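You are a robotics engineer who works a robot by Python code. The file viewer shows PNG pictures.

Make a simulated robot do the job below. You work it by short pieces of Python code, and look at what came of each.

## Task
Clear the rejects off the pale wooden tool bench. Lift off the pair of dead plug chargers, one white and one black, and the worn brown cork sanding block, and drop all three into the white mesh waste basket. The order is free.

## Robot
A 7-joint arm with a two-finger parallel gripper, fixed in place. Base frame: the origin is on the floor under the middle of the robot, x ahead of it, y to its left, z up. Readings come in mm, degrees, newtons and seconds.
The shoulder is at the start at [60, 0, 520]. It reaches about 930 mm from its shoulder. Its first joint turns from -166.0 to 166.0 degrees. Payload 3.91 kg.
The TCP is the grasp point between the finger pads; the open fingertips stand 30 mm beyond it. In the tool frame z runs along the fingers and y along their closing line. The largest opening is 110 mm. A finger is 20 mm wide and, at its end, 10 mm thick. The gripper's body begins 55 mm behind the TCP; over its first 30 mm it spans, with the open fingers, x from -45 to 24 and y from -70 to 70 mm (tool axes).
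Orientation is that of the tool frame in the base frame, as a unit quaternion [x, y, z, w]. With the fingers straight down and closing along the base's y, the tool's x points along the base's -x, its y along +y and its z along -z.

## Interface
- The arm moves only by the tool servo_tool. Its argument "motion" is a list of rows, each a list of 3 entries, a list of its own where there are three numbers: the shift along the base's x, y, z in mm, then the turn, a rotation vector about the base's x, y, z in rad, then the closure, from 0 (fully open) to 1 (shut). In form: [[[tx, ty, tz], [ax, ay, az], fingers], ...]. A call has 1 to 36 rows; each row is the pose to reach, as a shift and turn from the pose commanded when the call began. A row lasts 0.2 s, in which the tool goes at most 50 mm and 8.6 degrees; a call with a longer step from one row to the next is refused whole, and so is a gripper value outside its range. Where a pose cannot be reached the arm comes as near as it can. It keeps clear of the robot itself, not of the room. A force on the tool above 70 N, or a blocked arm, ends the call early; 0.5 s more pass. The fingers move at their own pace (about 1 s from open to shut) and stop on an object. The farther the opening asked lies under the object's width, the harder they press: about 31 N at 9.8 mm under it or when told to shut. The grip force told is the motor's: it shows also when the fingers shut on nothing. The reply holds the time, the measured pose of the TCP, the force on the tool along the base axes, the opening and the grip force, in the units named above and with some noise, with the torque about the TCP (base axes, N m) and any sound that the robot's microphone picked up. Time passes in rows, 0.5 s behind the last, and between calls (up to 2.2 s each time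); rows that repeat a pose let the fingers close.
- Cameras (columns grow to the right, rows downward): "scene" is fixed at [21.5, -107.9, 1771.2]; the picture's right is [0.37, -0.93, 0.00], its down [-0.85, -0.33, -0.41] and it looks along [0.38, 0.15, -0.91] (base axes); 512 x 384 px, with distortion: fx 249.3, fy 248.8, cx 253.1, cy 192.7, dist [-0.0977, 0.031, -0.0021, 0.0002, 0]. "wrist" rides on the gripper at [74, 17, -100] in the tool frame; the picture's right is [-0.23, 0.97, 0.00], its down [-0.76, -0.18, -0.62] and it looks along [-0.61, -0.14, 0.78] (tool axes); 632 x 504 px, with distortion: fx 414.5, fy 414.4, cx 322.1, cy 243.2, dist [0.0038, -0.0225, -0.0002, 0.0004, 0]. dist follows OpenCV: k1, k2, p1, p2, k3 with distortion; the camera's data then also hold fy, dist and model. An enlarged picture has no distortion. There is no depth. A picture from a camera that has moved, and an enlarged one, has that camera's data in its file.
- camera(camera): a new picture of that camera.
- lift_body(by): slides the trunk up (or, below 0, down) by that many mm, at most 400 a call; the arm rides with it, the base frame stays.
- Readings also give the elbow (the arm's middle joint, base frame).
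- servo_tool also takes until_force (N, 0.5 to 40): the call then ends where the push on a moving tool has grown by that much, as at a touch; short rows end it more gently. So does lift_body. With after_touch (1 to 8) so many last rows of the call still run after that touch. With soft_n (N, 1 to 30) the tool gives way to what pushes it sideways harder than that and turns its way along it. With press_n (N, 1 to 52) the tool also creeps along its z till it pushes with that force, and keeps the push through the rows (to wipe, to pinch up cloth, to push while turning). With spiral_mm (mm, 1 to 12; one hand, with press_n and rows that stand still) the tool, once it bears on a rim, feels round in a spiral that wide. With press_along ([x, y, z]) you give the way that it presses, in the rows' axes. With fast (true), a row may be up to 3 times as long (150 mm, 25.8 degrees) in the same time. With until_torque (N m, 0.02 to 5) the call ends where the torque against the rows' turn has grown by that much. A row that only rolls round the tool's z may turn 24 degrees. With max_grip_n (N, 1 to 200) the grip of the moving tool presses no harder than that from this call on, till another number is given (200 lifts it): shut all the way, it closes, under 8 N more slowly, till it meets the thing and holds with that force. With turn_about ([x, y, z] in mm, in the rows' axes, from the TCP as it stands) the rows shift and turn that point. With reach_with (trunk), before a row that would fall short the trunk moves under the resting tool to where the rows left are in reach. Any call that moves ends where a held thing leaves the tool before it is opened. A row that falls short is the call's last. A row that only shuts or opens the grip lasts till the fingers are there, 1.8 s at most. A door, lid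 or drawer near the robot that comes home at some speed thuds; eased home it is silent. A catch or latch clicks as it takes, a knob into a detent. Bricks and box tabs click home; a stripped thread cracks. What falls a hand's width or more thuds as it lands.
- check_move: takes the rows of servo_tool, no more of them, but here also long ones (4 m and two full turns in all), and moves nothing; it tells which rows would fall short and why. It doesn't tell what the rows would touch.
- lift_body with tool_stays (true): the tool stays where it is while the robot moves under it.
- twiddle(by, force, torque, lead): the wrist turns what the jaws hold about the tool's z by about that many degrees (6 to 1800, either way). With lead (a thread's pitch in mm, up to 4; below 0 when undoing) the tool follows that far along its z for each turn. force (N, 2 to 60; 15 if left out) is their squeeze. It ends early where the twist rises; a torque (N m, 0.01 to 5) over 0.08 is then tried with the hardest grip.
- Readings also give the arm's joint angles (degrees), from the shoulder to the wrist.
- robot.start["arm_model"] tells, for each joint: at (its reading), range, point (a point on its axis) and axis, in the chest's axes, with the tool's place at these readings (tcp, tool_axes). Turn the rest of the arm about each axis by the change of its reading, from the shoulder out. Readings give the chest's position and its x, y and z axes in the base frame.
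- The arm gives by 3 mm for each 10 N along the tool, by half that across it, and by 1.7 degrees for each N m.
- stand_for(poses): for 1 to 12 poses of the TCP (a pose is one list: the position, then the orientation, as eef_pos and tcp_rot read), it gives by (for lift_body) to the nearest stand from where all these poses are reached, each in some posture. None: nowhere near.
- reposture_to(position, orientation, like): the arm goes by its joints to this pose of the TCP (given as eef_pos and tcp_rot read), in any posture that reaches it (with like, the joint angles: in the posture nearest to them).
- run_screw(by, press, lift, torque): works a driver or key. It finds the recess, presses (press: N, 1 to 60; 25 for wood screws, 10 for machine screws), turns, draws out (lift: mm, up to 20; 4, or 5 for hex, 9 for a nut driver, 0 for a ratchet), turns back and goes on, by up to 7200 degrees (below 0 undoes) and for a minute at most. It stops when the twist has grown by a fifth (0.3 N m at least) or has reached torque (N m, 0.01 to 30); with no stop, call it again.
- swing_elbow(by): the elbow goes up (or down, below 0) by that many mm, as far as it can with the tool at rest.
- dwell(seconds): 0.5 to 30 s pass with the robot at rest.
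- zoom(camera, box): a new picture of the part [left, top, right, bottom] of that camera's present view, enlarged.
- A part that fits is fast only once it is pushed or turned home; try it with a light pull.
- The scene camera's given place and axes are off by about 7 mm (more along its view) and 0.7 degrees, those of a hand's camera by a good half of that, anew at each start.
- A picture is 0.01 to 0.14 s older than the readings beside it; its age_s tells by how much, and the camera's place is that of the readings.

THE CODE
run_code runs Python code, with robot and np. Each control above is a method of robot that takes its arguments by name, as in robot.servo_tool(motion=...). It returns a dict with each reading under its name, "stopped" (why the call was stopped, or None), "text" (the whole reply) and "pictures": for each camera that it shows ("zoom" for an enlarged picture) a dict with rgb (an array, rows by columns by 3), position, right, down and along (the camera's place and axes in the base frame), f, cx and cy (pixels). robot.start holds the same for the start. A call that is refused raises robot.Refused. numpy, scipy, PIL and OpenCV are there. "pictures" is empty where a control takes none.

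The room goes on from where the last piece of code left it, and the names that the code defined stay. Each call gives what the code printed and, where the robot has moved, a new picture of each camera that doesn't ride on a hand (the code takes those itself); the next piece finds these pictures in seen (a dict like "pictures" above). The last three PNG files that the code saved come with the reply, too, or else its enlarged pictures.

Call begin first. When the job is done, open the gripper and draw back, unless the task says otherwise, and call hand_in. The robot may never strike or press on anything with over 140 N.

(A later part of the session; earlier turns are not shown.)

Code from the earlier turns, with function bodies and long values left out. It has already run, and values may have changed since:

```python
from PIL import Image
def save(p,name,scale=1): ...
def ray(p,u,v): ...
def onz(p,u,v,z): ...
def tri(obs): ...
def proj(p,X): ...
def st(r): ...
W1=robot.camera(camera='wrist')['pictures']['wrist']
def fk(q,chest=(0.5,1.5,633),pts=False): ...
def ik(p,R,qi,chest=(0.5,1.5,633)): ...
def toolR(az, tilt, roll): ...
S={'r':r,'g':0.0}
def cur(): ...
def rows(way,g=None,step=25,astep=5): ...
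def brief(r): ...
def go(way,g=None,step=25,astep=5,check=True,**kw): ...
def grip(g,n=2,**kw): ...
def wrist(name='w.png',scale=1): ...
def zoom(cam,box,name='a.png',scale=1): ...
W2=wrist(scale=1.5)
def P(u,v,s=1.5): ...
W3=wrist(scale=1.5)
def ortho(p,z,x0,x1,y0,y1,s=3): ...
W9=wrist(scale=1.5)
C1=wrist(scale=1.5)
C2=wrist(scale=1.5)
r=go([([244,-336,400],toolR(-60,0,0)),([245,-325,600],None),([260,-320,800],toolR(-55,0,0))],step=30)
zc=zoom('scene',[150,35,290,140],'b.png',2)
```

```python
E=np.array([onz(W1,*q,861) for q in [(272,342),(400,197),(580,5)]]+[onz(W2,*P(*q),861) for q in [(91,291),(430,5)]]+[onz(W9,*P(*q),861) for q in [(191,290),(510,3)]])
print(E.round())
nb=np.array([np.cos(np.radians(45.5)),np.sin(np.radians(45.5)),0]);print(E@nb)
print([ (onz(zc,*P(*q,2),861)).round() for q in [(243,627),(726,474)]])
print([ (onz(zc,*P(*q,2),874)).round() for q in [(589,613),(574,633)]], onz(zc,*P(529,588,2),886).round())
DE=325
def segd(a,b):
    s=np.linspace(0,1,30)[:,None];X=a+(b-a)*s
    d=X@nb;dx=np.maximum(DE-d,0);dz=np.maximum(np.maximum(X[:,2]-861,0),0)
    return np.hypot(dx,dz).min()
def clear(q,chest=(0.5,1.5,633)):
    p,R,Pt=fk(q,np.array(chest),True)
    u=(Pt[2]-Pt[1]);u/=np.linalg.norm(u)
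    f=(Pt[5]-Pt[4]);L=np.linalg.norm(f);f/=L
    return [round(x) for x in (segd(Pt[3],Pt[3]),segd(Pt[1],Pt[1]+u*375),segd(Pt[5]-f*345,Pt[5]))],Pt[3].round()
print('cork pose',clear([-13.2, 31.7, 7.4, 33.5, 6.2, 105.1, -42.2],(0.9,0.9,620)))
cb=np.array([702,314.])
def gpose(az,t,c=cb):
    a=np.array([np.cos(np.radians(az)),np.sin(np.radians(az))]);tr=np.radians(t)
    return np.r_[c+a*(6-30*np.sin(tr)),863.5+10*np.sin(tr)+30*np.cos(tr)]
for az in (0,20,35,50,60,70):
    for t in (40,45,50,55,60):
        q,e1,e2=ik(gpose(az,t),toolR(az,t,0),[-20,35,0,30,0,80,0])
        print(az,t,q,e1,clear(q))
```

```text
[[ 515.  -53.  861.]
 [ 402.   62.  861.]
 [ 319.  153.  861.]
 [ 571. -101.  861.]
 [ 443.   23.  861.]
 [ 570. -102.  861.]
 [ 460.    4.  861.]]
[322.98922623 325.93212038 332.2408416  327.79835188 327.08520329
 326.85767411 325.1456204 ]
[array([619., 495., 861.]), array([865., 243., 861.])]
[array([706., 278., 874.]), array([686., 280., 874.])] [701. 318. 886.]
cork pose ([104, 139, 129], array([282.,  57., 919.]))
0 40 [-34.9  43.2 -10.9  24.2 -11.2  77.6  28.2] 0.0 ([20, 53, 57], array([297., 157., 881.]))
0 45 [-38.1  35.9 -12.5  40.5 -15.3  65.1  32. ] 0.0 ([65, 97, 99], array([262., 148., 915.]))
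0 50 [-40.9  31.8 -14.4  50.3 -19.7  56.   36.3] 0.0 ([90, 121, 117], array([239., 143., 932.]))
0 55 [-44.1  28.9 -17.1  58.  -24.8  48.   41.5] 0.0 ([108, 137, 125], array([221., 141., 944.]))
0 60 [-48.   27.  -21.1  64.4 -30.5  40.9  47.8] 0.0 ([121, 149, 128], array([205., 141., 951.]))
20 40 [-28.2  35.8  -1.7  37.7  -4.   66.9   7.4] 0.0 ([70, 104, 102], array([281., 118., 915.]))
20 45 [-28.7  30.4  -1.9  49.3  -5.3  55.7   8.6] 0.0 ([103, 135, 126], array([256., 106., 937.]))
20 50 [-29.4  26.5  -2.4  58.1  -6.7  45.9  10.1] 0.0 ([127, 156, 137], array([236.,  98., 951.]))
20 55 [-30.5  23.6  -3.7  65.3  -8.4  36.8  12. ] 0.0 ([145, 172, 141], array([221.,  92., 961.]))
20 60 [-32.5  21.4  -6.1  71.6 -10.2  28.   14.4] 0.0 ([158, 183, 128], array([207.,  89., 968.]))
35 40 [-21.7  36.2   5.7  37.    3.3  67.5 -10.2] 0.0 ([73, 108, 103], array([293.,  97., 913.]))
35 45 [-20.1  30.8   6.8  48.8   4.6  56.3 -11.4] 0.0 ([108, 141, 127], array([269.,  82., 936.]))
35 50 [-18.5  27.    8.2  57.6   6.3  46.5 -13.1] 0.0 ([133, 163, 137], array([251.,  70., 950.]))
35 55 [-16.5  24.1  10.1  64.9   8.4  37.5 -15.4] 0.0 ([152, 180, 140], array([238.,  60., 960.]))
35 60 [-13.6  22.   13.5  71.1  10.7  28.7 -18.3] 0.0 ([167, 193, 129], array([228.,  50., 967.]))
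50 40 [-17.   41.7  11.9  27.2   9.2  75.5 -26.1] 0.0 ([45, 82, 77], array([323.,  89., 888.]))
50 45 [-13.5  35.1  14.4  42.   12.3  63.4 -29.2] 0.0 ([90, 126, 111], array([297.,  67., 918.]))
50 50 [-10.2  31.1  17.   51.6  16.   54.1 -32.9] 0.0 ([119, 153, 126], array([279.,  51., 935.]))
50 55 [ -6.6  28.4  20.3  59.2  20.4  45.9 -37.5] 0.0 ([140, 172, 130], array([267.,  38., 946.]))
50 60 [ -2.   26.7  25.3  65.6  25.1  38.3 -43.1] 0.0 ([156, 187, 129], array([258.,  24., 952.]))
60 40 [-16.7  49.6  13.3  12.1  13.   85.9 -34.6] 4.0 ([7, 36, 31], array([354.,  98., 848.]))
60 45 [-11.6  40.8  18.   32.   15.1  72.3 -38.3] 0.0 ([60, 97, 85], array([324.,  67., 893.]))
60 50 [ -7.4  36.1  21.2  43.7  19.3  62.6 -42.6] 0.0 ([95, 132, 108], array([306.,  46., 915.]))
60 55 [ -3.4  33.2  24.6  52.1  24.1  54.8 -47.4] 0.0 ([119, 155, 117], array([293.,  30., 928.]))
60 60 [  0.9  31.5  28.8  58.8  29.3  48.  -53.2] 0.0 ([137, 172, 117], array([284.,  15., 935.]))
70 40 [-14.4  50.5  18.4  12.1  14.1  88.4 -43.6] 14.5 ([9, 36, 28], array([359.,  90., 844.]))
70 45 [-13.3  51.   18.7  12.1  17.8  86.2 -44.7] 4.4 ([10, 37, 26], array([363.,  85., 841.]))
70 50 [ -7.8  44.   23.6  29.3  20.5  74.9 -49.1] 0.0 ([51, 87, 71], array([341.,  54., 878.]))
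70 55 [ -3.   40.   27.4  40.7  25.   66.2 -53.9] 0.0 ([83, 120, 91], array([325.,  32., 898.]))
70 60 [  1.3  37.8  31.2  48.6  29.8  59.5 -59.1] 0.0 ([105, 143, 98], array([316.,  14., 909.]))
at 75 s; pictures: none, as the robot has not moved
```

```python
r=robot.lift_body(by=14);S['r']=r;brief(r)
r=go([([340,-240,930],toolR(-35,0,0))],g=0.2,step=30)
r=go([([390,-160,950],toolR(-20,3,135))],step=30,astep=7)
r=go([([470,20,975],toolR(35,16,180)),([570,150,985],toolR(52,42,180))],step=25)
print(clear(r['joint angles'],r['chest position']))
K1=wrist(scale=1.5)
```

```text
clock: 76.0 | eef_pos: [260.1, -319.4, 813.3] | tcp_rot: [0.46, 0.888, -0.001, 0.001] | ft_force: [0.4, 0.2, -0.5] | ft_torque: [0.01, 0.05, -0.02] | finger_gap: 92.8 | grasp_force: 0.0 | joint angles: [23.4, -1.8, -33.4, 96.2, -1.0, 85.2, -2.0] | elbow: [73.3, -25.5, 1011.5] | trunk travel left (down, up): [-189.0, 1.0] | chest position: [-0.2, 0.5, 633.8]
clock: 78.2 | eef_pos: [341.1, -237.7, 932.4] | tcp_rot: [0.3, 0.954, 0.0, 0.001] | ft_force: [-0.3, 0.4, -0.2] | ft_torque: [0.0, -0.01, 0.01] | finger_gap: 88.1 | grasp_force: 0.1 | joint angles: [15.8, 1.3, -25.3, 73.0, 0.6, 105.7, -6.0] | elbow: [96.6, -26.8, 1007.6] | trunk travel left (down, up): [-189.0, 1.0] | chest position: [-0.0, 0.7, 633.7]
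clock: 82.4 | eef_pos: [390.4, -161.0, 949.1] | tcp_rot: [0.977, 0.213, 0.022, 0.014] | ft_force: [0.4, 0.1, 0.1] | ft_torque: [-0.02, -0.01, 0.02] | finger_gap: 88.1 | grasp_force: 0.1 | joint angles: [8.4, 0.1, -18.0, 71.5, 0.4, 105.2, 129.0] | elbow: [92.7, -16.2, 1008.9] | trunk travel left (down, up): [-189.0, 1.0] | chest position: [0.1, 0.8, 633.7]
clock: 86.0 | eef_pos: [568.9, 150.0, 984.2] | tcp_rot: [0.838, 0.413, 0.322, -0.154] | ft_force: [-0.6, -0.6, 0.5] | ft_torque: [-0.03, -0.03, -0.01] | finger_gap: 88.1 | grasp_force: 0.0 | joint angles: [-5.8, 10.7, -0.5, 61.2, 29.9, 78.0, 134.5] | elbow: [167.3, 10.0, 993.8] | trunk travel left (down, up): [-189.0, 1.0] | chest position: [1.2, 1.7, 632.6]
([240, 246, 238], array([167.,  11., 994.]))
at 86 s; pictures: scene, w.png
```

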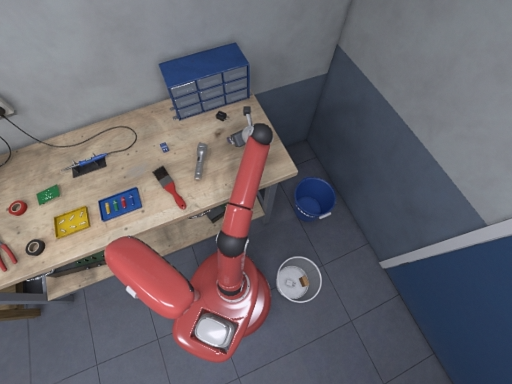

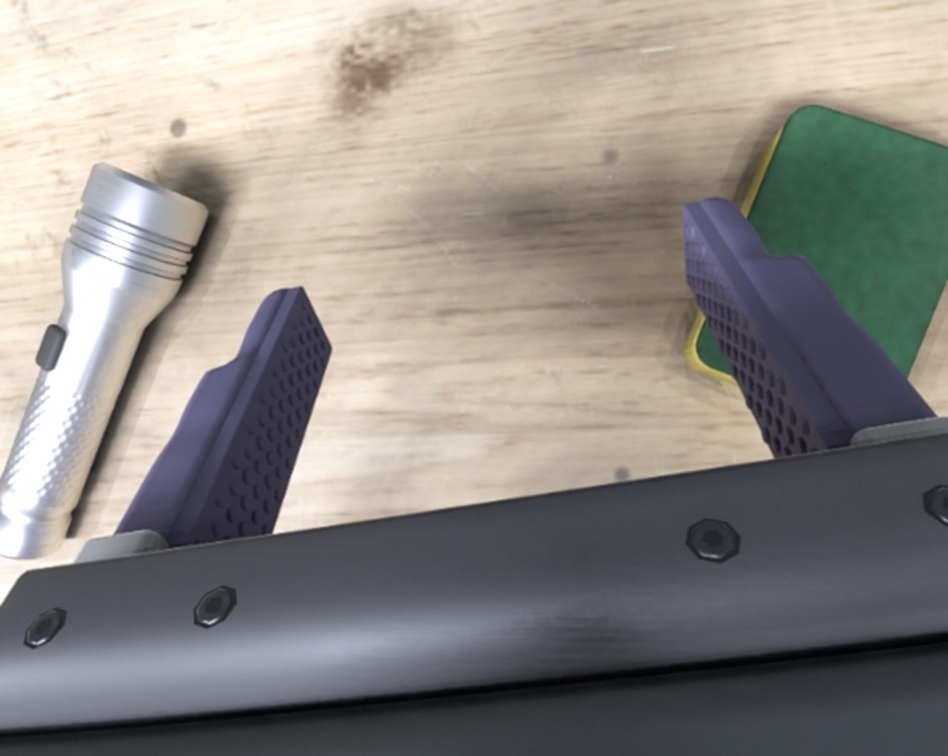

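```python
r=go([([645,240,945],toolR(56,52,180))],step=15)
print(clear(r['joint angles'],r['chest position']))
K2=wrist(scale=1.5)
zz=zoom('scene',[190,85,290,185],'a.png',1.5)
```

```text
clock: 88.4 | eef_pos: [644.5, 239.7, 945.3] | tcp_rot: [0.794, 0.422, 0.387, -0.208] | ft_force: [-0.2, -0.6, -0.3] | ft_torque: [-0.02, 0.0, 0.0] | finger_gap: 88.1 | grasp_force: 0.0 | joint angles: [-9.8, 21.4, 3.4, 57.2, 35.8, 63.7, 131.7] | elbow: [228.0, 32.9, 969.9] | trunk travel left (down, up): [-189.0, 1.0] | chest position: [1.6, 1.9, 632.6]
([176, 199, 174], array([230.,  32., 968.]))
at 88 s; pictures: scene, w.png, a.png
```

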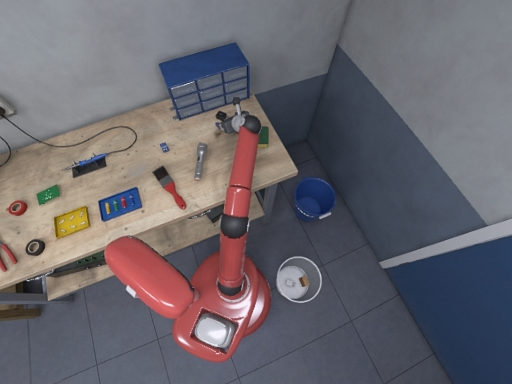

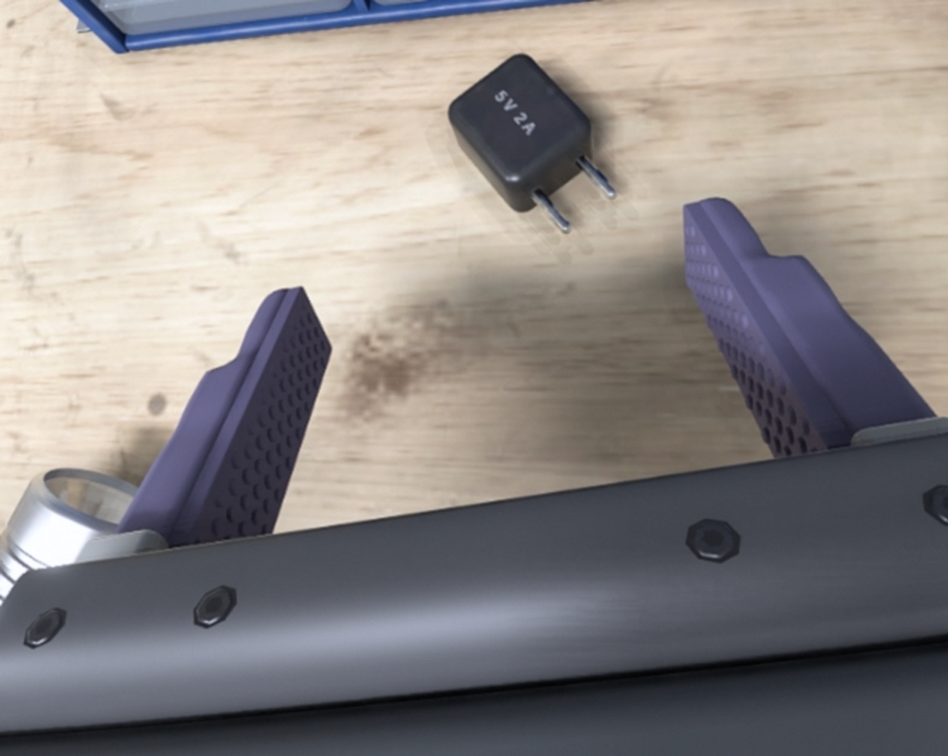

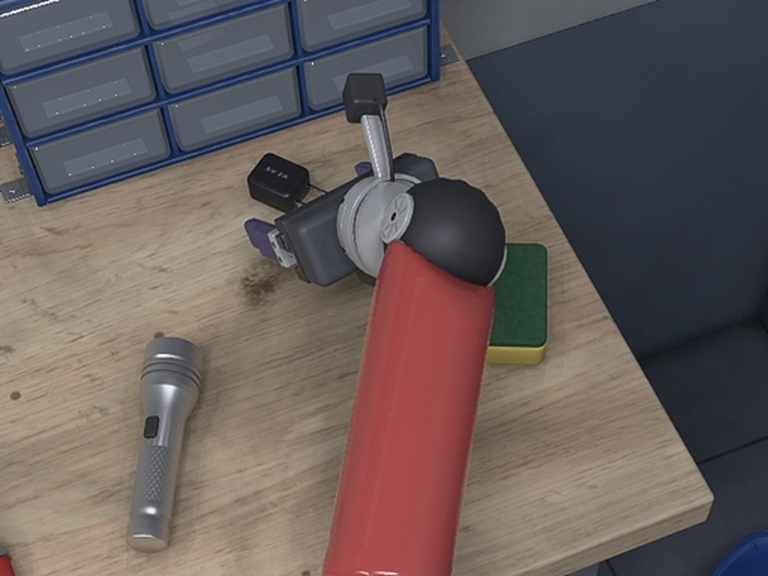

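```python
t1=tri([(K2,*P(613,196)),(W3,*P(652,464)),(C1,*P(376,384)),(C2,*P(387,460))]);t2=tri([(K2,*P(567,231)),(W3,*P(669,450)),(C1,*P(405,372)),(C2,*P(420,450))])
print(t1,t2)
print('knot',tri([(K1,*P(178,127)),(K2,*P(157,404))]))
kz=zoom('wrist',[280,20,430,170],'a.png',1.5)
Image.fromarray(ortho(K2,886,640,770,240,380,s=5)).save('o.png')
print([onz(K2,*P(*q),874).round(1) for q in [(613,196),(567,231),(582,160),(536,194)]],onz(K2,*P(516,113),886))
for az in (55,60,65,70):
    for t in (50,55,58):
        q,e1,e2=ik(gpose(az,t,np.array([700,315.])),toolR(az,t,180),r['joint angles'])
        print(az,t,q,e1,clear(q))
```

```text
(array([707.91809255, 271.02667876, 879.06574304]), [5.6, 2.4, 2.1, 2.0]) (array([689.37853805, 272.96551488, 879.70277067]), [5.7, 2.2, 2.0, 1.8])
knot (array([542.01516272, 341.65856959, 854.80980674]), [0.5, 0.5])
[array([713. , 268.1, 874. ]), array([694.2, 270.3, 874. ]), array([715.4, 285. , 874. ]), array([696.4, 287.5, 874. ])] [708.42466249 307.98288562 886.        ]
55 50 [-16.9  32.1   1.6  48.9  31.3  59.7 136.6] 0.0 ([105, 138, 120], array([281.,  69., 930.]))
55 55 [-14.5  29.1   4.3  56.6  36.1  52.4 131. ] 0.0 ([126, 157, 127], array([268.,  57., 942.]))
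55 58 [-12.9  27.7   6.2  60.6  39.7  48.5 127.1] 0.0 ([136, 166, 128], array([262.,  51., 947.]))
60 50 [-15.   34.7   3.4  44.5  33.1  64.4 132.5] 0.0 ([92, 126, 110], array([296.,  66., 920.]))
60 55 [-12.5  31.5   6.1  52.7  37.9  57.3 126.9] 0.0 ([114, 147, 120], array([282.,  54., 933.]))
60 58 [-10.9  30.1   7.9  56.9  41.4  53.6 123.1] 0.0 ([125, 157, 122], array([276.,  47., 938.]))
65 50 [-13.6  37.9   4.9  38.8  34.4  69.6 129.2] 0.0 ([75, 110, 97], array([312.,  65., 906.]))
65 55 [-11.   34.4   7.7  47.8  39.1  62.6 123.6] 0.0 ([100, 134, 110], array([297.,  52., 921.]))
65 58 [ -9.4  32.9   9.4  52.2  42.4  59.1 120. ] 0.0 ([111, 145, 113], array([291.,  45., 927.]))
70 50 [-12.8  42.4   6.   30.7  35.4  76.  127.1] 0.0 ([50, 85, 75], array([333.,  67., 884.]))
70 55 [-10.   38.    9.   41.6  39.8  68.5 121.3] 0.0 ([80, 116, 96], array([315.,  52., 905.]))
70 58 [ -8.3  36.3  10.6  46.5  42.8  64.9 117.8] 0.0 ([93, 129, 101], array([308.,  44., 913.]))
at 88 s; pictures: a.png, o.png
```

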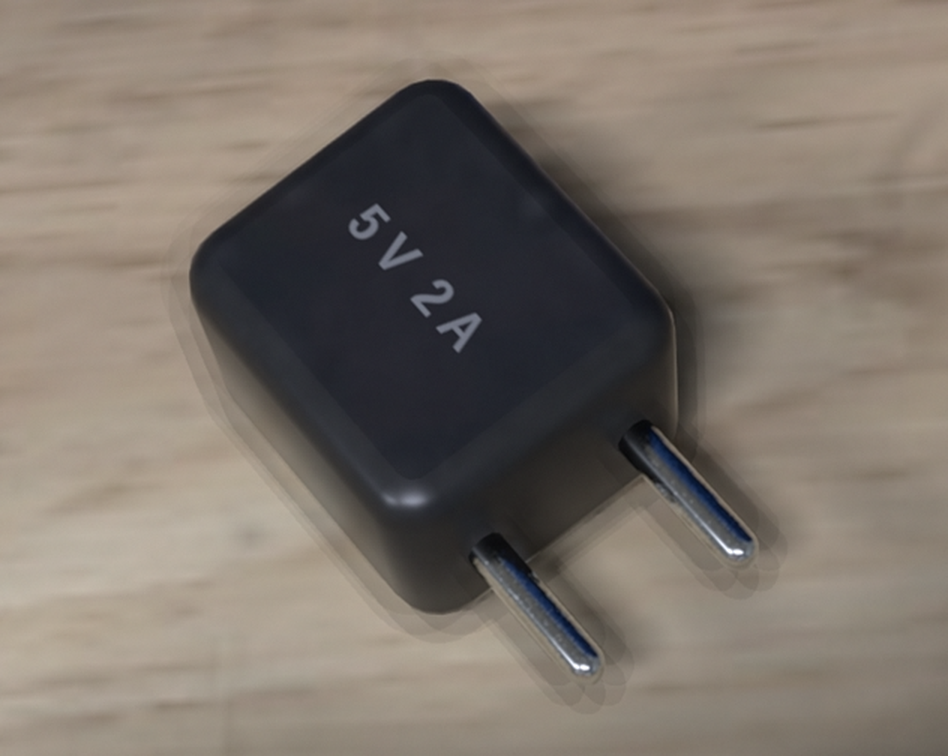

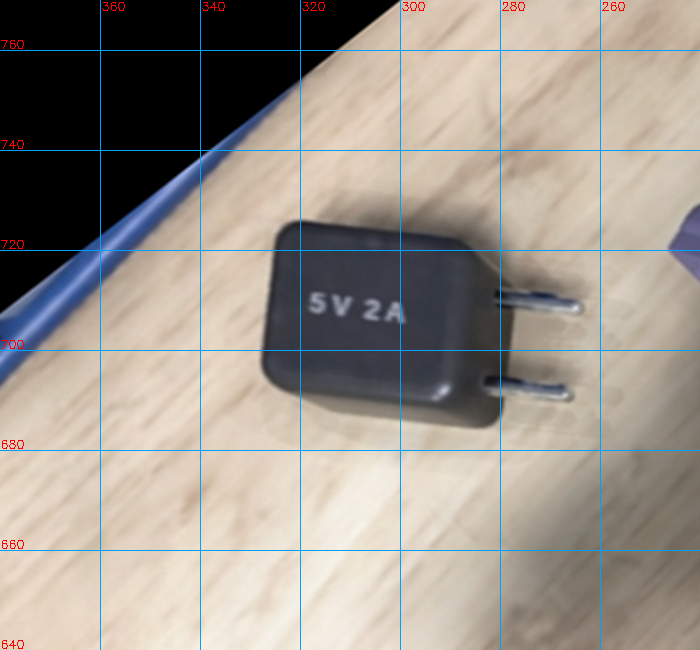

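```python
AZ,TL=63,56
cb=np.array([706.5,310.5]);a=np.array([np.cos(np.radians(AZ)),np.sin(np.radians(AZ))])
G=gpose(AZ,TL,cb+4*a);print(G)
pre=G+np.r_[-8*a,30]
for pp in (pre,G):
    q,e1,e2=ik(pp,toolR(AZ,TL,180),r['joint angles']);print(q,e1,clear(q))
r=go([(pre,toolR(AZ,TL,180))],g=0.28,step=10,until_force=8)
print(clear(r['joint angles'],r['chest position']))
K3=wrist(scale=1.5)
zz=zoom('scene',[180,85,300,245],'a.png',1.5)
```

```text
[699.74864954 297.24972866 888.56616283]
[-11.2  35.5   6.5  41.3  38.2  65.4 128. ] 0.0 ([93, 128, 111], array([303.,  53., 916.]))
[-11.   34.6   7.4  48.2  39.4  60.4 124.3] 0.0 ([99, 133, 108], array([298.,  52., 920.]))
clock: 92.0 | eef_pos: [696.8, 289.9, 916.8] | tcp_rot: [0.753, 0.457, 0.405, -0.244] | ft_force: [0.0, -1.2, 0.0] | ft_torque: [0.01, -0.02, 0.03] | finger_gap: 79.1 | grasp_force: 0.1 | joint angles: [-11.0, 34.4, 6.6, 43.1, 38.7, 64.1, 127.4] | elbow: [297.0, 52.1, 920.6] | trunk travel left (down, up): [-189.0, 1.0] | chest position: [0.9, 2.3, 633.5]
([100, 134, 116], array([298.,  52., 921.]))
at 92 s; pictures: scene, w.png, a.png
```

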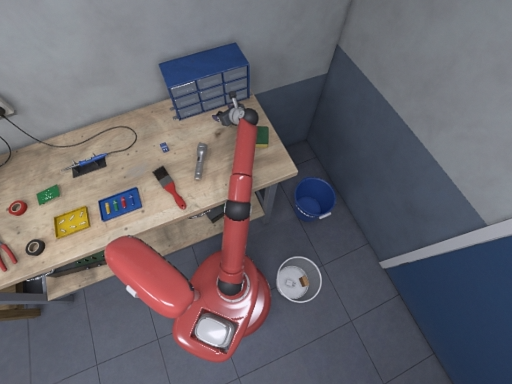

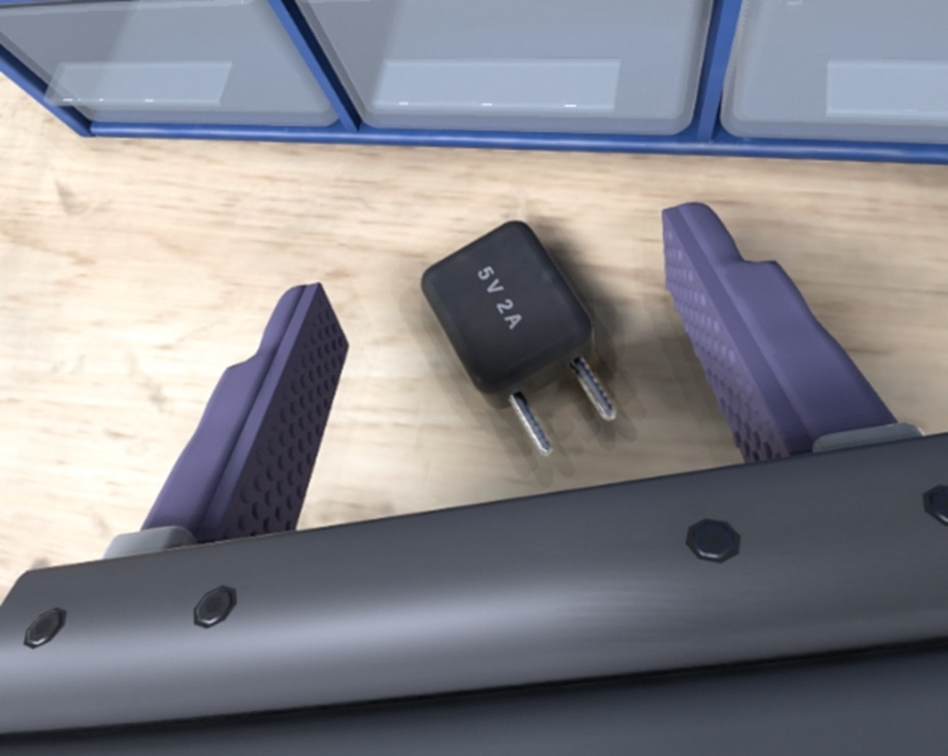

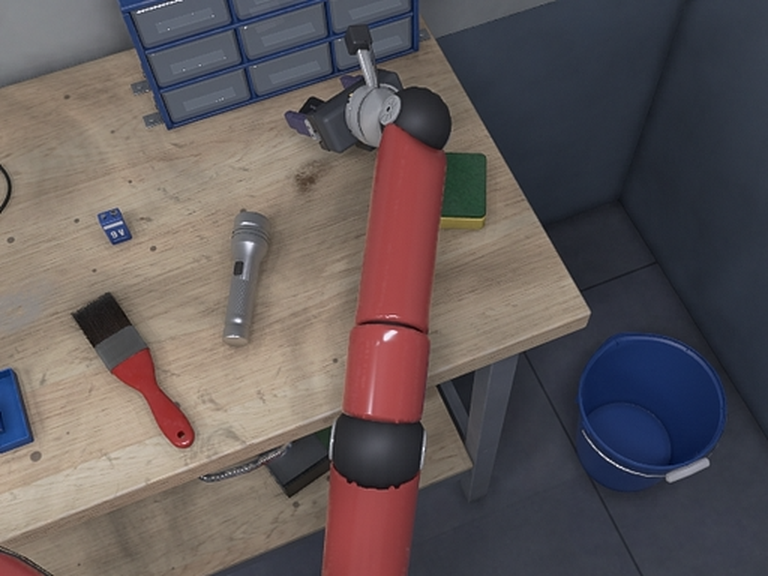

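```python
print(tri([(K3,*P(500,298)),(K2,*P(516,113))]),onz(K3,*P(500,298),886))
print(tri([(K3,*P(611,417)),(K2,*P(613,196))]),tri([(K3,*P(547,453)),(K2,*P(567,231))]))
print('cab',[onz(K3,*P(*q),861).round() for q in [(355,143),(705,156)]])
r=go([(G+[0,0,8],toolR(AZ,TL,180)),(G,None)],step=4,until_force=4)
print(clear(r['joint angles'],r['chest position']))
K4=wrist(scale=1.5)
```

```text
(array([710.28723268, 311.38721762, 880.79730676]), [0.3, 0.3]) [709.55127187 309.33464493 886.        ]
(array([715.01964151, 270.14875618, 868.50929193]), [0.1, 0.1]) (array([695.71302444, 272.51922881, 868.23129975]), [0.2, 0.2])
cab [array([707., 401., 861.]), array([789., 318., 861.])]
clock: 94.7 | eef_pos: [699.1, 297.3, 890.3] | tcp_rot: [0.752, 0.464, 0.398, -0.247] | ft_force: [1.3, 0.0, 0.0] | ft_torque: [-0.01, 0.0, 0.02] | finger_gap: 79.1 | grasp_force: 0.0 | joint angles: [-10.9, 34.1, 7.4, 48.1, 39.6, 61.1, 124.3] | elbow: [298.4, 49.1, 923.1] | trunk travel left (down, up): [-189.0, 1.0] | chest position: [0.9, 2.2, 633.5]
([101, 135, 112], array([296.,  52., 923.]))
at 95 s; pictures: scene, w.png
```

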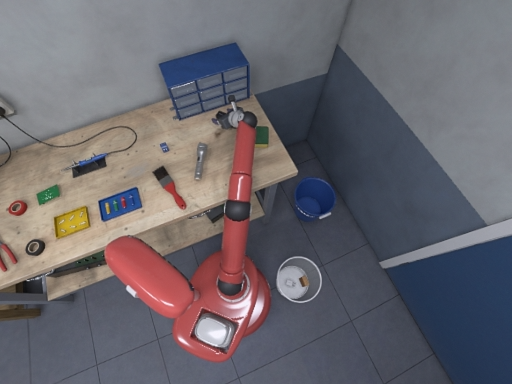

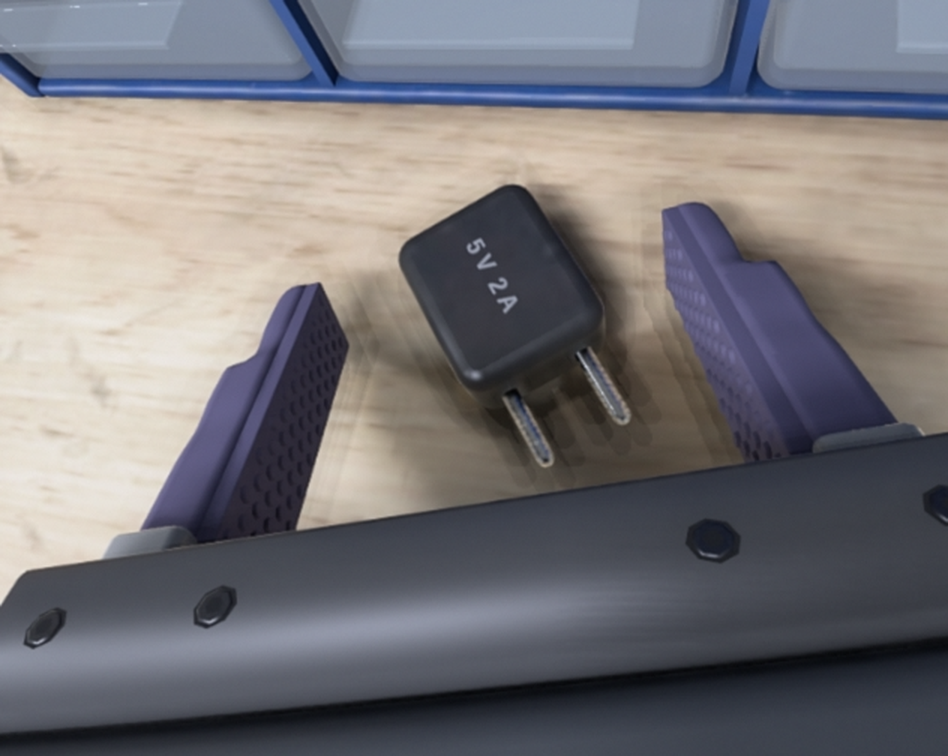

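```python
p,R=cur()
r=go([(p+np.r_[6*a,0],toolR(AZ,TL,180))],step=4,until_force=4)
m=[[[0,0,-1.5*i],[0,0,0],S['g']] for i in range(1,7)]
r=robot.servo_tool(motion=m,until_force=3);S['r']=r;brief(r)
if r['stopped']:
    r=robot.servo_tool(motion=[[[0,0,2.5],[0,0,0],S['g']]]*3);S['r']=r;brief(r)
print(clear(r['joint angles'],r['chest position']))
K5=wrist(scale=1.5)
```

```text
clock: 95.5 | eef_pos: [702.9, 303.3, 890.2] | tcp_rot: [0.755, 0.459, 0.399, -0.244] | ft_force: [-0.3, 0.0, 0.5] | ft_torque: [0.02, 0.01, 0.0] | finger_gap: 79.1 | grasp_force: 0.2 | joint angles: [-11.8, 35.1, 7.0, 46.4, 39.0, 61.1, 125.6] | elbow: [300.4, 55.8, 921.8] | trunk travel left (down, up): [-189.0, 1.0] | chest position: [1.0, 2.4, 633.5]
clock: 97.3 | eef_pos: [702.4, 302.2, 885.8] | tcp_rot: [0.755, 0.459, 0.399, -0.243] | ft_force: [0.4, -0.1, 0.5] | ft_torque: [0.01, -0.07, -0.03] | finger_gap: 79.1 | grasp_force: 0.1 | joint angles: [-11.6, 34.6, 7.2, 48.2, 39.2, 59.9, 124.8] | elbow: [298.5, 53.1, 919.4] | trunk travel left (down, up): [-189.0, 1.0] | chest position: [0.9, 2.2, 633.5] | stopped in row 6: the force on the tool changed by as much as was asked; the commanded pose now lies on the row's line, as far along as the tool got
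clock: 97.9 | eef_pos: [701.9, 303.1, 887.0] | tcp_rot: [0.755, 0.459, 0.399, -0.244] | ft_force: [0.2, -0.1, 1.0] | mean force: [-0.25, 0.03, -0.05] | ft_torque: [0.01, 0.01, 0.02] | finger_gap: 79.1 | grasp_force: 0.0 | joint angles: [-11.7, 34.9, 7.1, 47.2, 39.1, 60.5, 125.2] | elbow: [296.5, 53.0, 917.1] | trunk travel left (down, up): [-189.0, 1.0] | chest position: [1.0, 2.3, 633.5]
([95, 130, 108], array([300.,  56., 919.]))
at 98 s; pictures: scene, w.png
```

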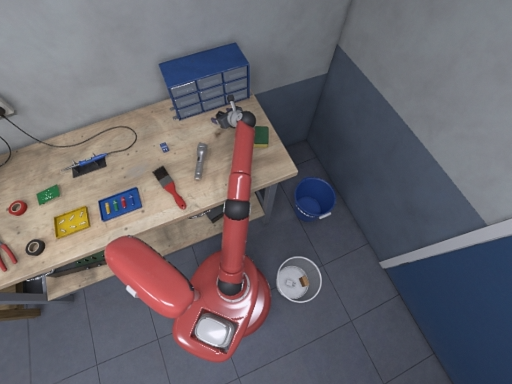

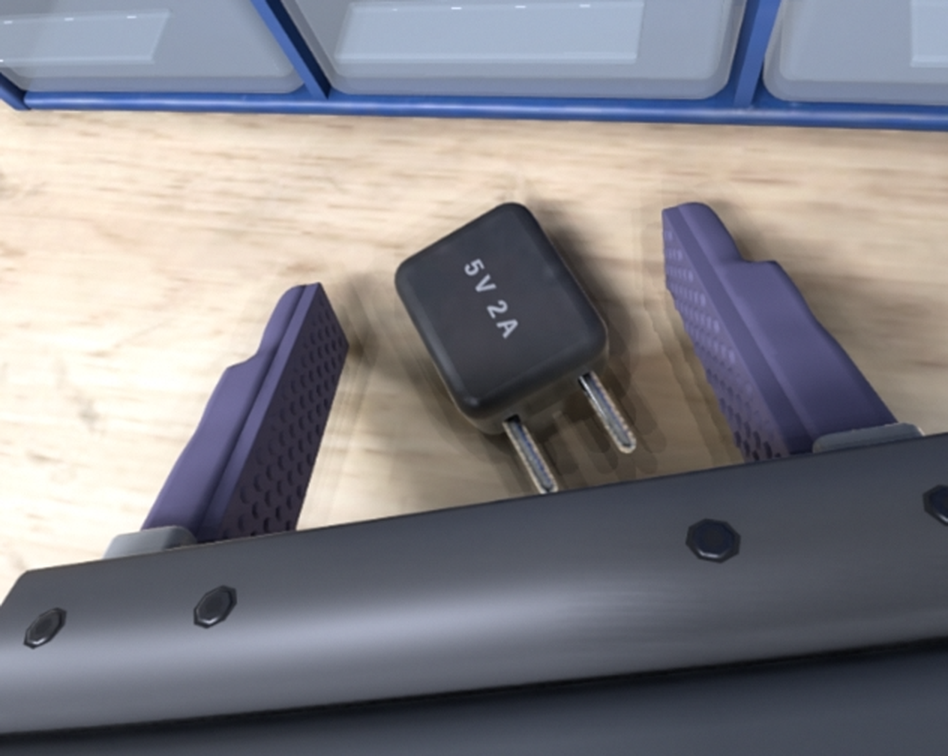

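```python
r=grip(1.0,n=4,max_grip_n=6)
K6=wrist('w0.png',1.5)
r=grip(1.0,n=4,max_grip_n=20)
K7=wrist(scale=1.5)
```

```text
clock: 101.3 | eef_pos: [701.0, 303.0, 887.8] | tcp_rot: [0.753, 0.46, 0.4, -0.246] | ft_force: [-0.4, 0.7, 1.7] | mean force: [0.15, -0.1, 0.35] | ft_torque: [-0.02, -0.05, 0.01] | finger_gap: 43.6 | grasp_force: 6.1 | joint angles: [-11.6, 34.8, 7.2, 47.4, 39.3, 60.4, 125.1] | elbow: [298.7, 56.1, 919.0] | trunk travel left (down, up): [-189.0, 1.0] | chest position: [0.8, 2.2, 633.5]
clock: 102.2 | eef_pos: [701.5, 302.8, 887.8] | tcp_rot: [0.754, 0.459, 0.4, -0.245] | ft_force: [0.1, -0.1, 1.8] | mean force: [-0.27, 0.17, 1.06] | ft_torque: [0.0, -0.05, -0.01] | finger_gap: 43.0 | grasp_force: 17.3 | joint angles: [-11.6, 34.9, 7.1, 47.2, 39.2, 60.6, 125.2] | elbow: [301.7, 55.2, 918.9] | trunk travel left (down, up): [-189.0, 1.0] | chest position: [0.9, 2.3, 633.5]
at 102 s; pictures: scene, w0.png, w.png
```

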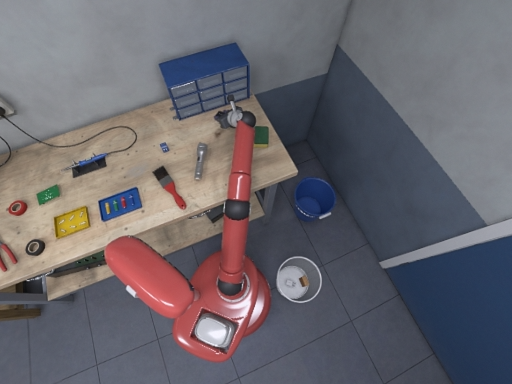

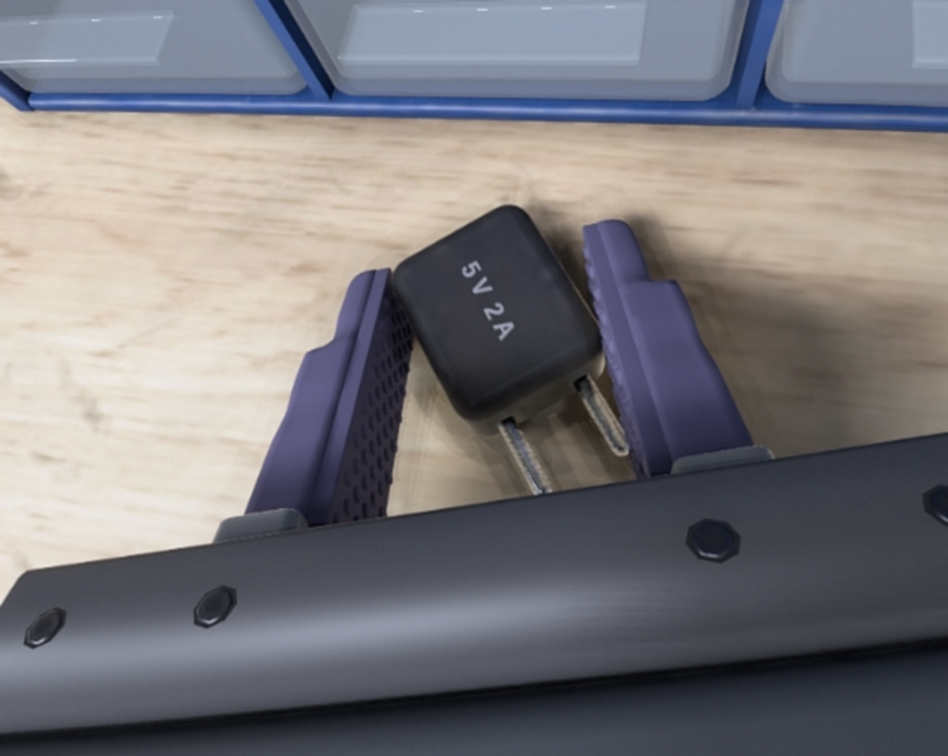

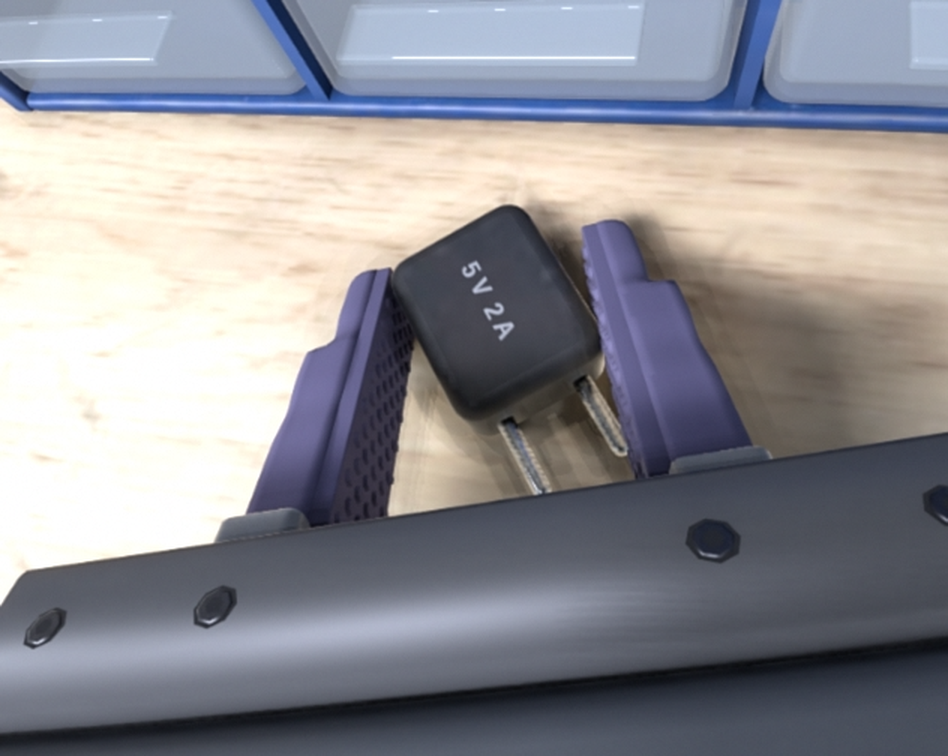

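```python
p,R=cur();zg=p[2]
r=go([(p+[0,0,10],None),([657,271,zg+10],toolR(43,TL,180))],step=8,astep=3,until_force=8)
K8=wrist('w0.png',1.5)
if not r['stopped'] and r['finger_gap']>33:
    r=go([([657,271,zg],toolR(43,TL,180))],step=2,until_force=3)
K9=wrist(scale=1.5)
```

```text
clock: 105.2 | eef_pos: [657.3, 271.5, 896.8] | tcp_rot: [0.821, 0.327, 0.435, -0.172] | ft_force: [0.3, -0.8, -1.3] | ft_torque: [-0.01, 0.0, 0.03] | finger_gap: 43.0 | grasp_force: 17.7 | joint angles: [-18.0, 17.7, 0.0, 72.6, 32.6, 41.3, 139.3] | elbow: [202.1, 45.6, 980.3] | trunk travel left (down, up): [-189.0, 1.0] | chest position: [0.5, 2.3, 633.5]
clock: 106.7 | eef_pos: [656.5, 269.8, 887.9] | tcp_rot: [0.821, 0.323, 0.438, -0.173] | ft_force: [-1.0, -0.1, -0.5] | ft_torque: [-0.02, 0.0, 0.02] | finger_gap: 43.0 | grasp_force: 16.9 | joint angles: [-17.6, 17.1, 0.4, 75.2, 33.8, 39.1, 138.1] | elbow: [201.0, 46.4, 983.5] | trunk travel left (down, up): [-189.0, 1.0] | chest position: [0.5, 2.3, 633.5]
at 107 s; pictures: scene, w0.png, w.png
```

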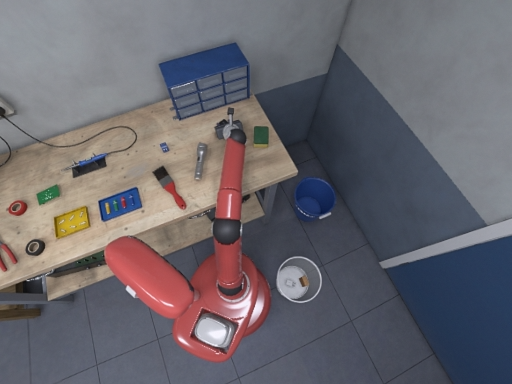

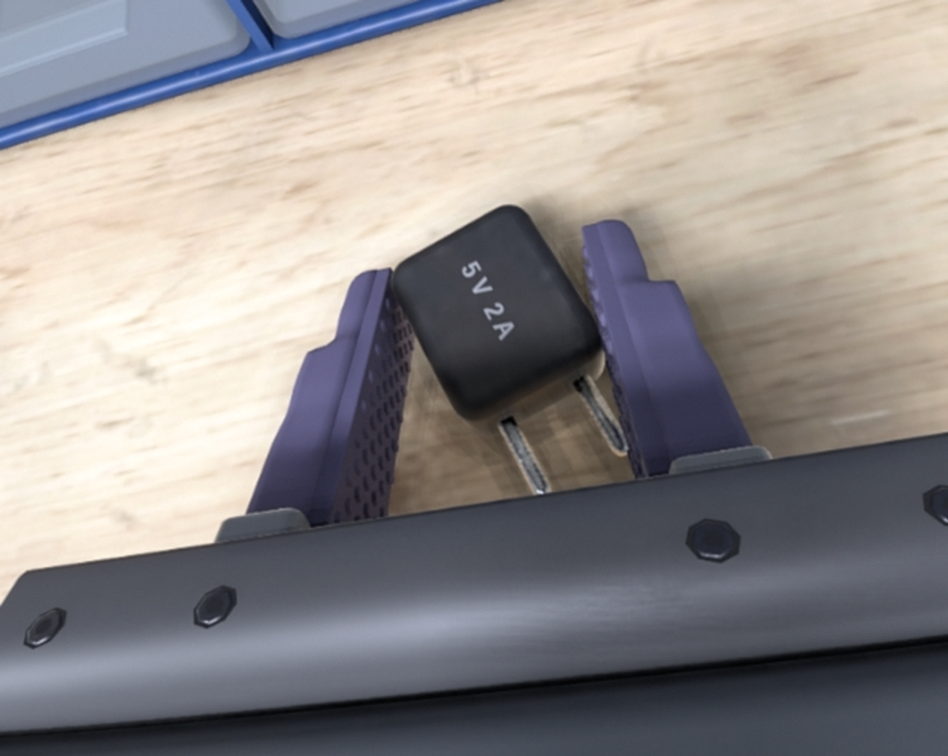

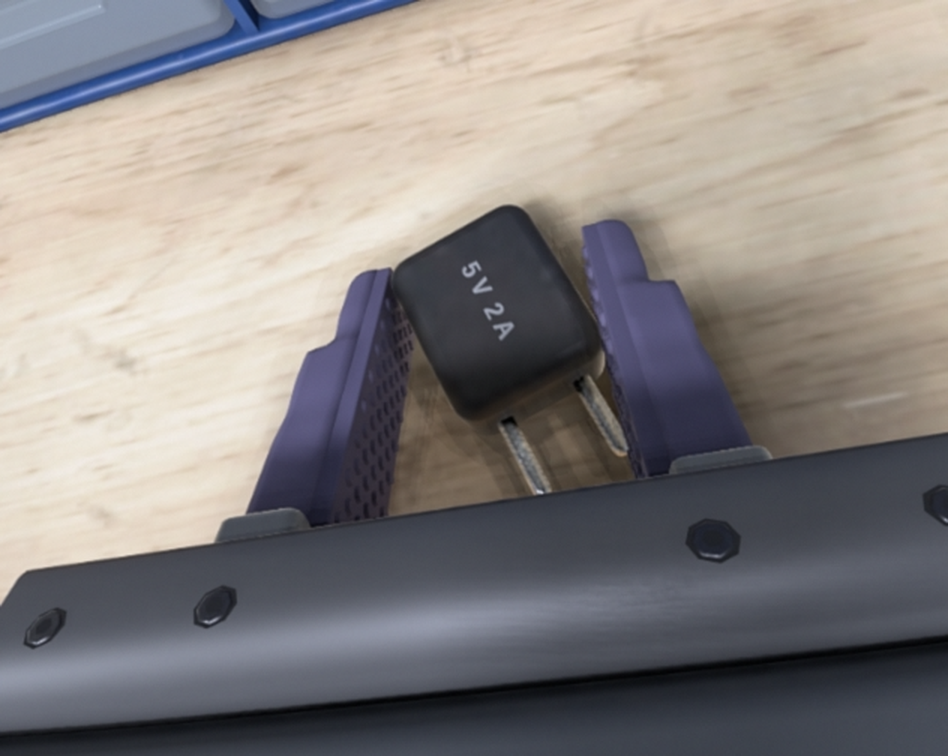

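```python
r=grip(0.28,n=3)
p,R=cur();c2=p[:2]+14*np.array([np.cos(np.radians(43)),np.sin(np.radians(43))])
G2=gpose(63,48,c2+3*a);G2[2]-=0.5;print(c2,G2)
r=go([(p+[0,0,6],None),(G2+[0,0,6],toolR(63,48,180))],step=6,astep=3,until_force=5)
r=go([(G2,toolR(63,48,180))],step=2,until_force=3)
print(clear(r['joint angles'],r['chest position']))
K10=wrist(scale=1.5)
```

```text
clock: 107.9 | eef_pos: [657.0, 269.9, 887.5] | tcp_rot: [0.822, 0.323, 0.437, -0.173] | ft_force: [0.6, 0.1, 0.3] | mean force: [0.05, 0.06, -0.09] | ft_torque: [0.0, 0.0, 0.02] | finger_gap: 79.1 | grasp_force: 0.2 | joint angles: [-17.6, 17.2, 0.4, 75.0, 33.7, 39.2, 138.1] | elbow: [196.2, 44.6, 979.1] | trunk travel left (down, up): [-189.0, 1.0] | chest position: [0.5, 2.3, 633.5]
[667.23895182 279.44797704] [661.2034456  267.60262912 890.50536645]
clock: 110.3 | eef_pos: [662.0, 268.0, 897.1] | tcp_rot: [0.778, 0.476, 0.35, -0.211] | ft_force: [0.0, 0.4, 0.0] | ft_torque: [-0.01, -0.04, 0.02] | finger_gap: 79.1 | grasp_force: 0.0 | joint angles: [-11.6, 27.7, 4.1, 54.0, 35.2, 66.2, 126.6] | elbow: [264.6, 43.4, 948.8] | trunk travel left (down, up): [-189.0, 1.0] | chest position: [0.8, 2.2, 633.5]
clock: 111.4 | eef_pos: [660.1, 266.3, 890.9] | tcp_rot: [0.781, 0.476, 0.345, -0.212] | ft_force: [0.1, -0.7, 0.0] | ft_torque: [0.02, 0.01, -0.01] | finger_gap: 79.1 | grasp_force: 0.0 | joint angles: [-11.5, 27.6, 4.1, 55.1, 35.3, 65.9, 126.4] | elbow: [259.5, 44.8, 945.5] | trunk travel left (down, up): [-189.0, 1.0] | chest position: [0.8, 2.2, 633.5]
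([139, 168, 140], array([263.,  45., 948.]))
at 111 s; pictures: scene, w.png
```

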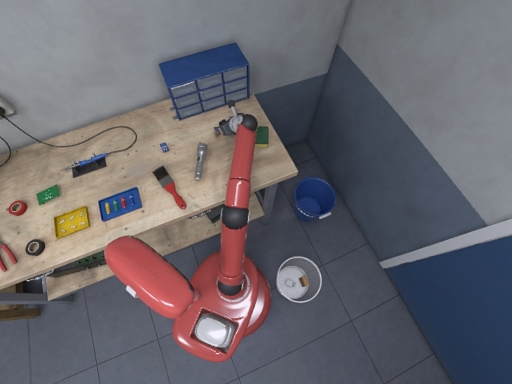

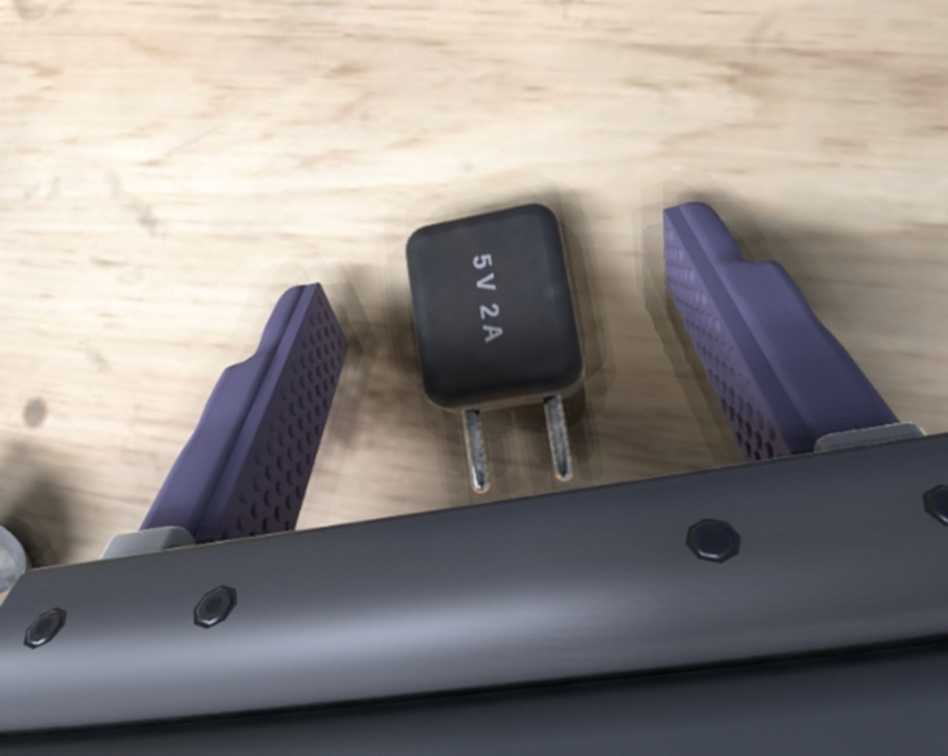

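```python
r=grip(1.0,n=4,max_grip_n=22)
if 28<r['finger_gap']<39:
    p,R=cur()
    r=go([(p+[-5,-8,30],None),([620,215,965],toolR(58,48,180))],step=12)
K11=wrist(scale=1.5)
```

```text
clock: 113.8 | eef_pos: [660.1, 266.6, 890.7] | tcp_rot: [0.779, 0.479, 0.344, -0.213] | ft_force: [-0.3, 0.4, -0.2] | mean force: [-0.08, 0.0, 0.06] | ft_torque: [0.0, -0.03, -0.01] | finger_gap: 35.2 | grasp_force: 18.0 | joint angles: [-11.5, 27.8, 4.1, 54.7, 35.1, 66.3, 126.3] | elbow: [263.3, 44.1, 948.0] | trunk travel left (down, up): [-189.0, 1.0] | chest position: [0.8, 2.2, 633.5]
clock: 116.1 | eef_pos: [622.2, 215.4, 964.0] | tcp_rot: [0.799, 0.441, 0.358, -0.197] | ft_force: [0.6, -0.2, -0.3] | ft_torque: [-0.01, 0.01, -0.02] | finger_gap: 35.2 | grasp_force: 18.1 | joint angles: [-8.8, 19.9, 2.0, 54.5, 34.6, 71.9, 131.8] | elbow: [222.0, 27.7, 972.6] | trunk travel left (down, up): [-189.0, 1.0] | chest position: [0.6, 2.0, 633.5]
at 116 s; pictures: scene, w.png
```

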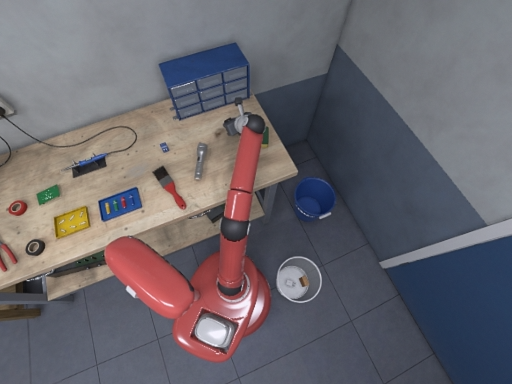

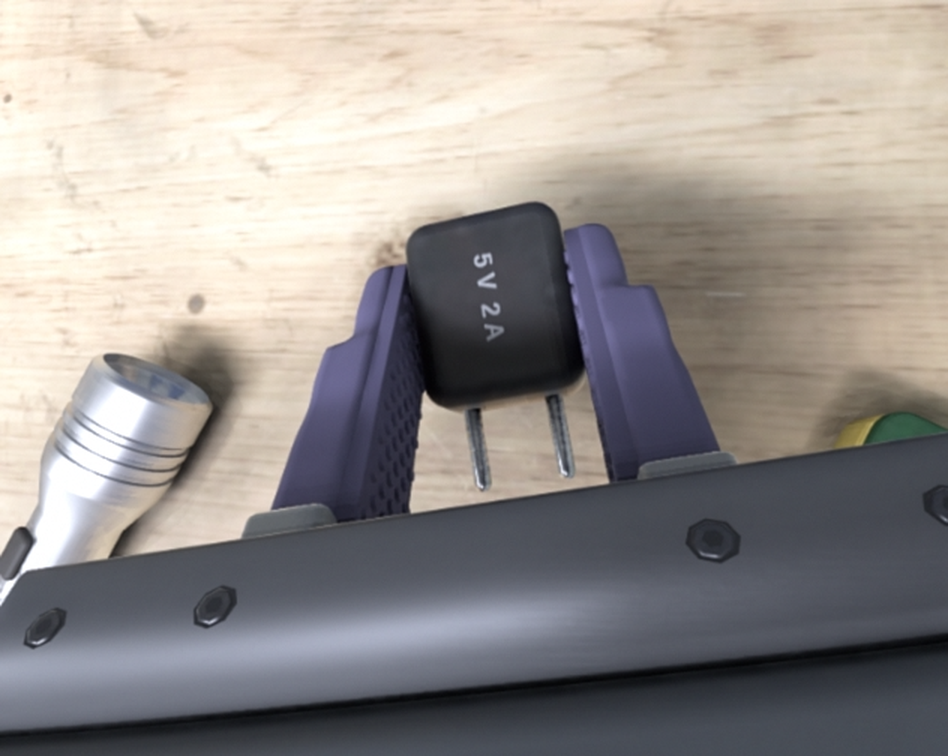

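```python
def held(r): assert r is not None and not r['stopped'] and 30<r['finger_gap']<39
r=go([([570,150,985],toolR(52,42,180)),([470,20,978],toolR(35,16,180))],step=25);held(r)
r=go([([390,-160,955],toolR(-20,3,135))],step=25);held(r)
r=go([([340,-240,930],toolR(-35,0,0))],step=25,astep=6);held(r)
r=go([([260,-320,800],toolR(-55,0,0)),([244,-335,560],toolR(-60,0,0)),([244,-336,350],None)],step=30);held(r)
D3=wrist('w0.png',1.5)
r=go([([244,-334,220],toolR(-60,0,0))],step=20,until_force=6)
D4=wrist(scale=1.5)
```

```text
clock: 118.7 | eef_pos: [467.4, 20.2, 979.5] | tcp_rot: [0.944, 0.299, 0.131, -0.042] | ft_force: [-1.1, -0.2, -1.5] | ft_torque: [0.03, 0.03, 0.01] | finger_gap: 35.2 | grasp_force: 18.1 | joint angles: [-4.2, 3.1, -6.9, 63.6, 10.4, 100.4, 145.3] | elbow: [118.1, -2.7, 1004.6] | trunk travel left (down, up): [-189.0, 1.0] | chest position: [-0.4, -0.2, 633.4]
clock: 121.3 | eef_pos: [393.1, -159.8, 954.9] | tcp_rot: [0.976, 0.218, 0.023, 0.015] | ft_force: [0.0, 0.5, -1.2] | ft_torque: [-0.01, 0.01, -0.02] | finger_gap: 35.2 | grasp_force: 18.1 | joint angles: [8.2, 1.1, -18.4, 69.2, 0.8, 106.5, 128.5] | elbow: [104.2, -15.2, 1007.9] | trunk travel left (down, up): [-189.0, 1.0] | chest position: [-0.5, -0.5, 633.4]
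clock: 125.6 | eef_pos: [337.8, -240.5, 929.6] | tcp_rot: [0.301, 0.954, -0.002, -0.001] | ft_force: [0.1, 0.2, -0.1] | ft_torque: [0.0, 0.0, 0.04] | finger_gap: 35.2 | grasp_force: 17.9 | joint angles: [16.9, 0.7, -24.4, 74.1, 0.1, 105.2, -6.1] | elbow: [91.0, -26.8, 1009.2] | trunk travel left (down, up): [-189.0, 1.0] | chest position: [0.8, -0.0, 633.5]
clock: 130.7 | eef_pos: [245.9, -335.7, 349.4] | tcp_rot: [0.502, 0.865, 0.002, 0.001] | ft_force: [-0.2, -0.1, -0.4] | ft_torque: [0.01, 0.01, 0.01] | finger_gap: 35.2 | grasp_force: 18.0 | joint angles: [52.0, 42.5, -10.5, 126.9, 33.7, 13.1, -32.5] | elbow: [227.2, -226.3, 884.1] | trunk travel left (down, up): [-189.0, 1.0] | chest position: [0.6, -1.2, 633.9]
clock: 136.9 | eef_pos: [243.5, -333.0, 221.8] | tcp_rot: [0.5, 0.866, -0.001, -0.001] | ft_force: [1.0, 0.0, 0.5] | ft_torque: [0.02, 0.01, 0.02] | finger_gap: 35.2 | grasp_force: 18.2 | joint angles: [61.8, 62.4, 0.6, 118.8, 33.6, -1.4, -35.1] | elbow: [223.0, -308.2, 776.1] | trunk travel left (down, up): [-189.0, 1.0] | chest position: [0.6, -1.4, 633.8]
at 137 s; pictures: scene, w0.png, w.png
```

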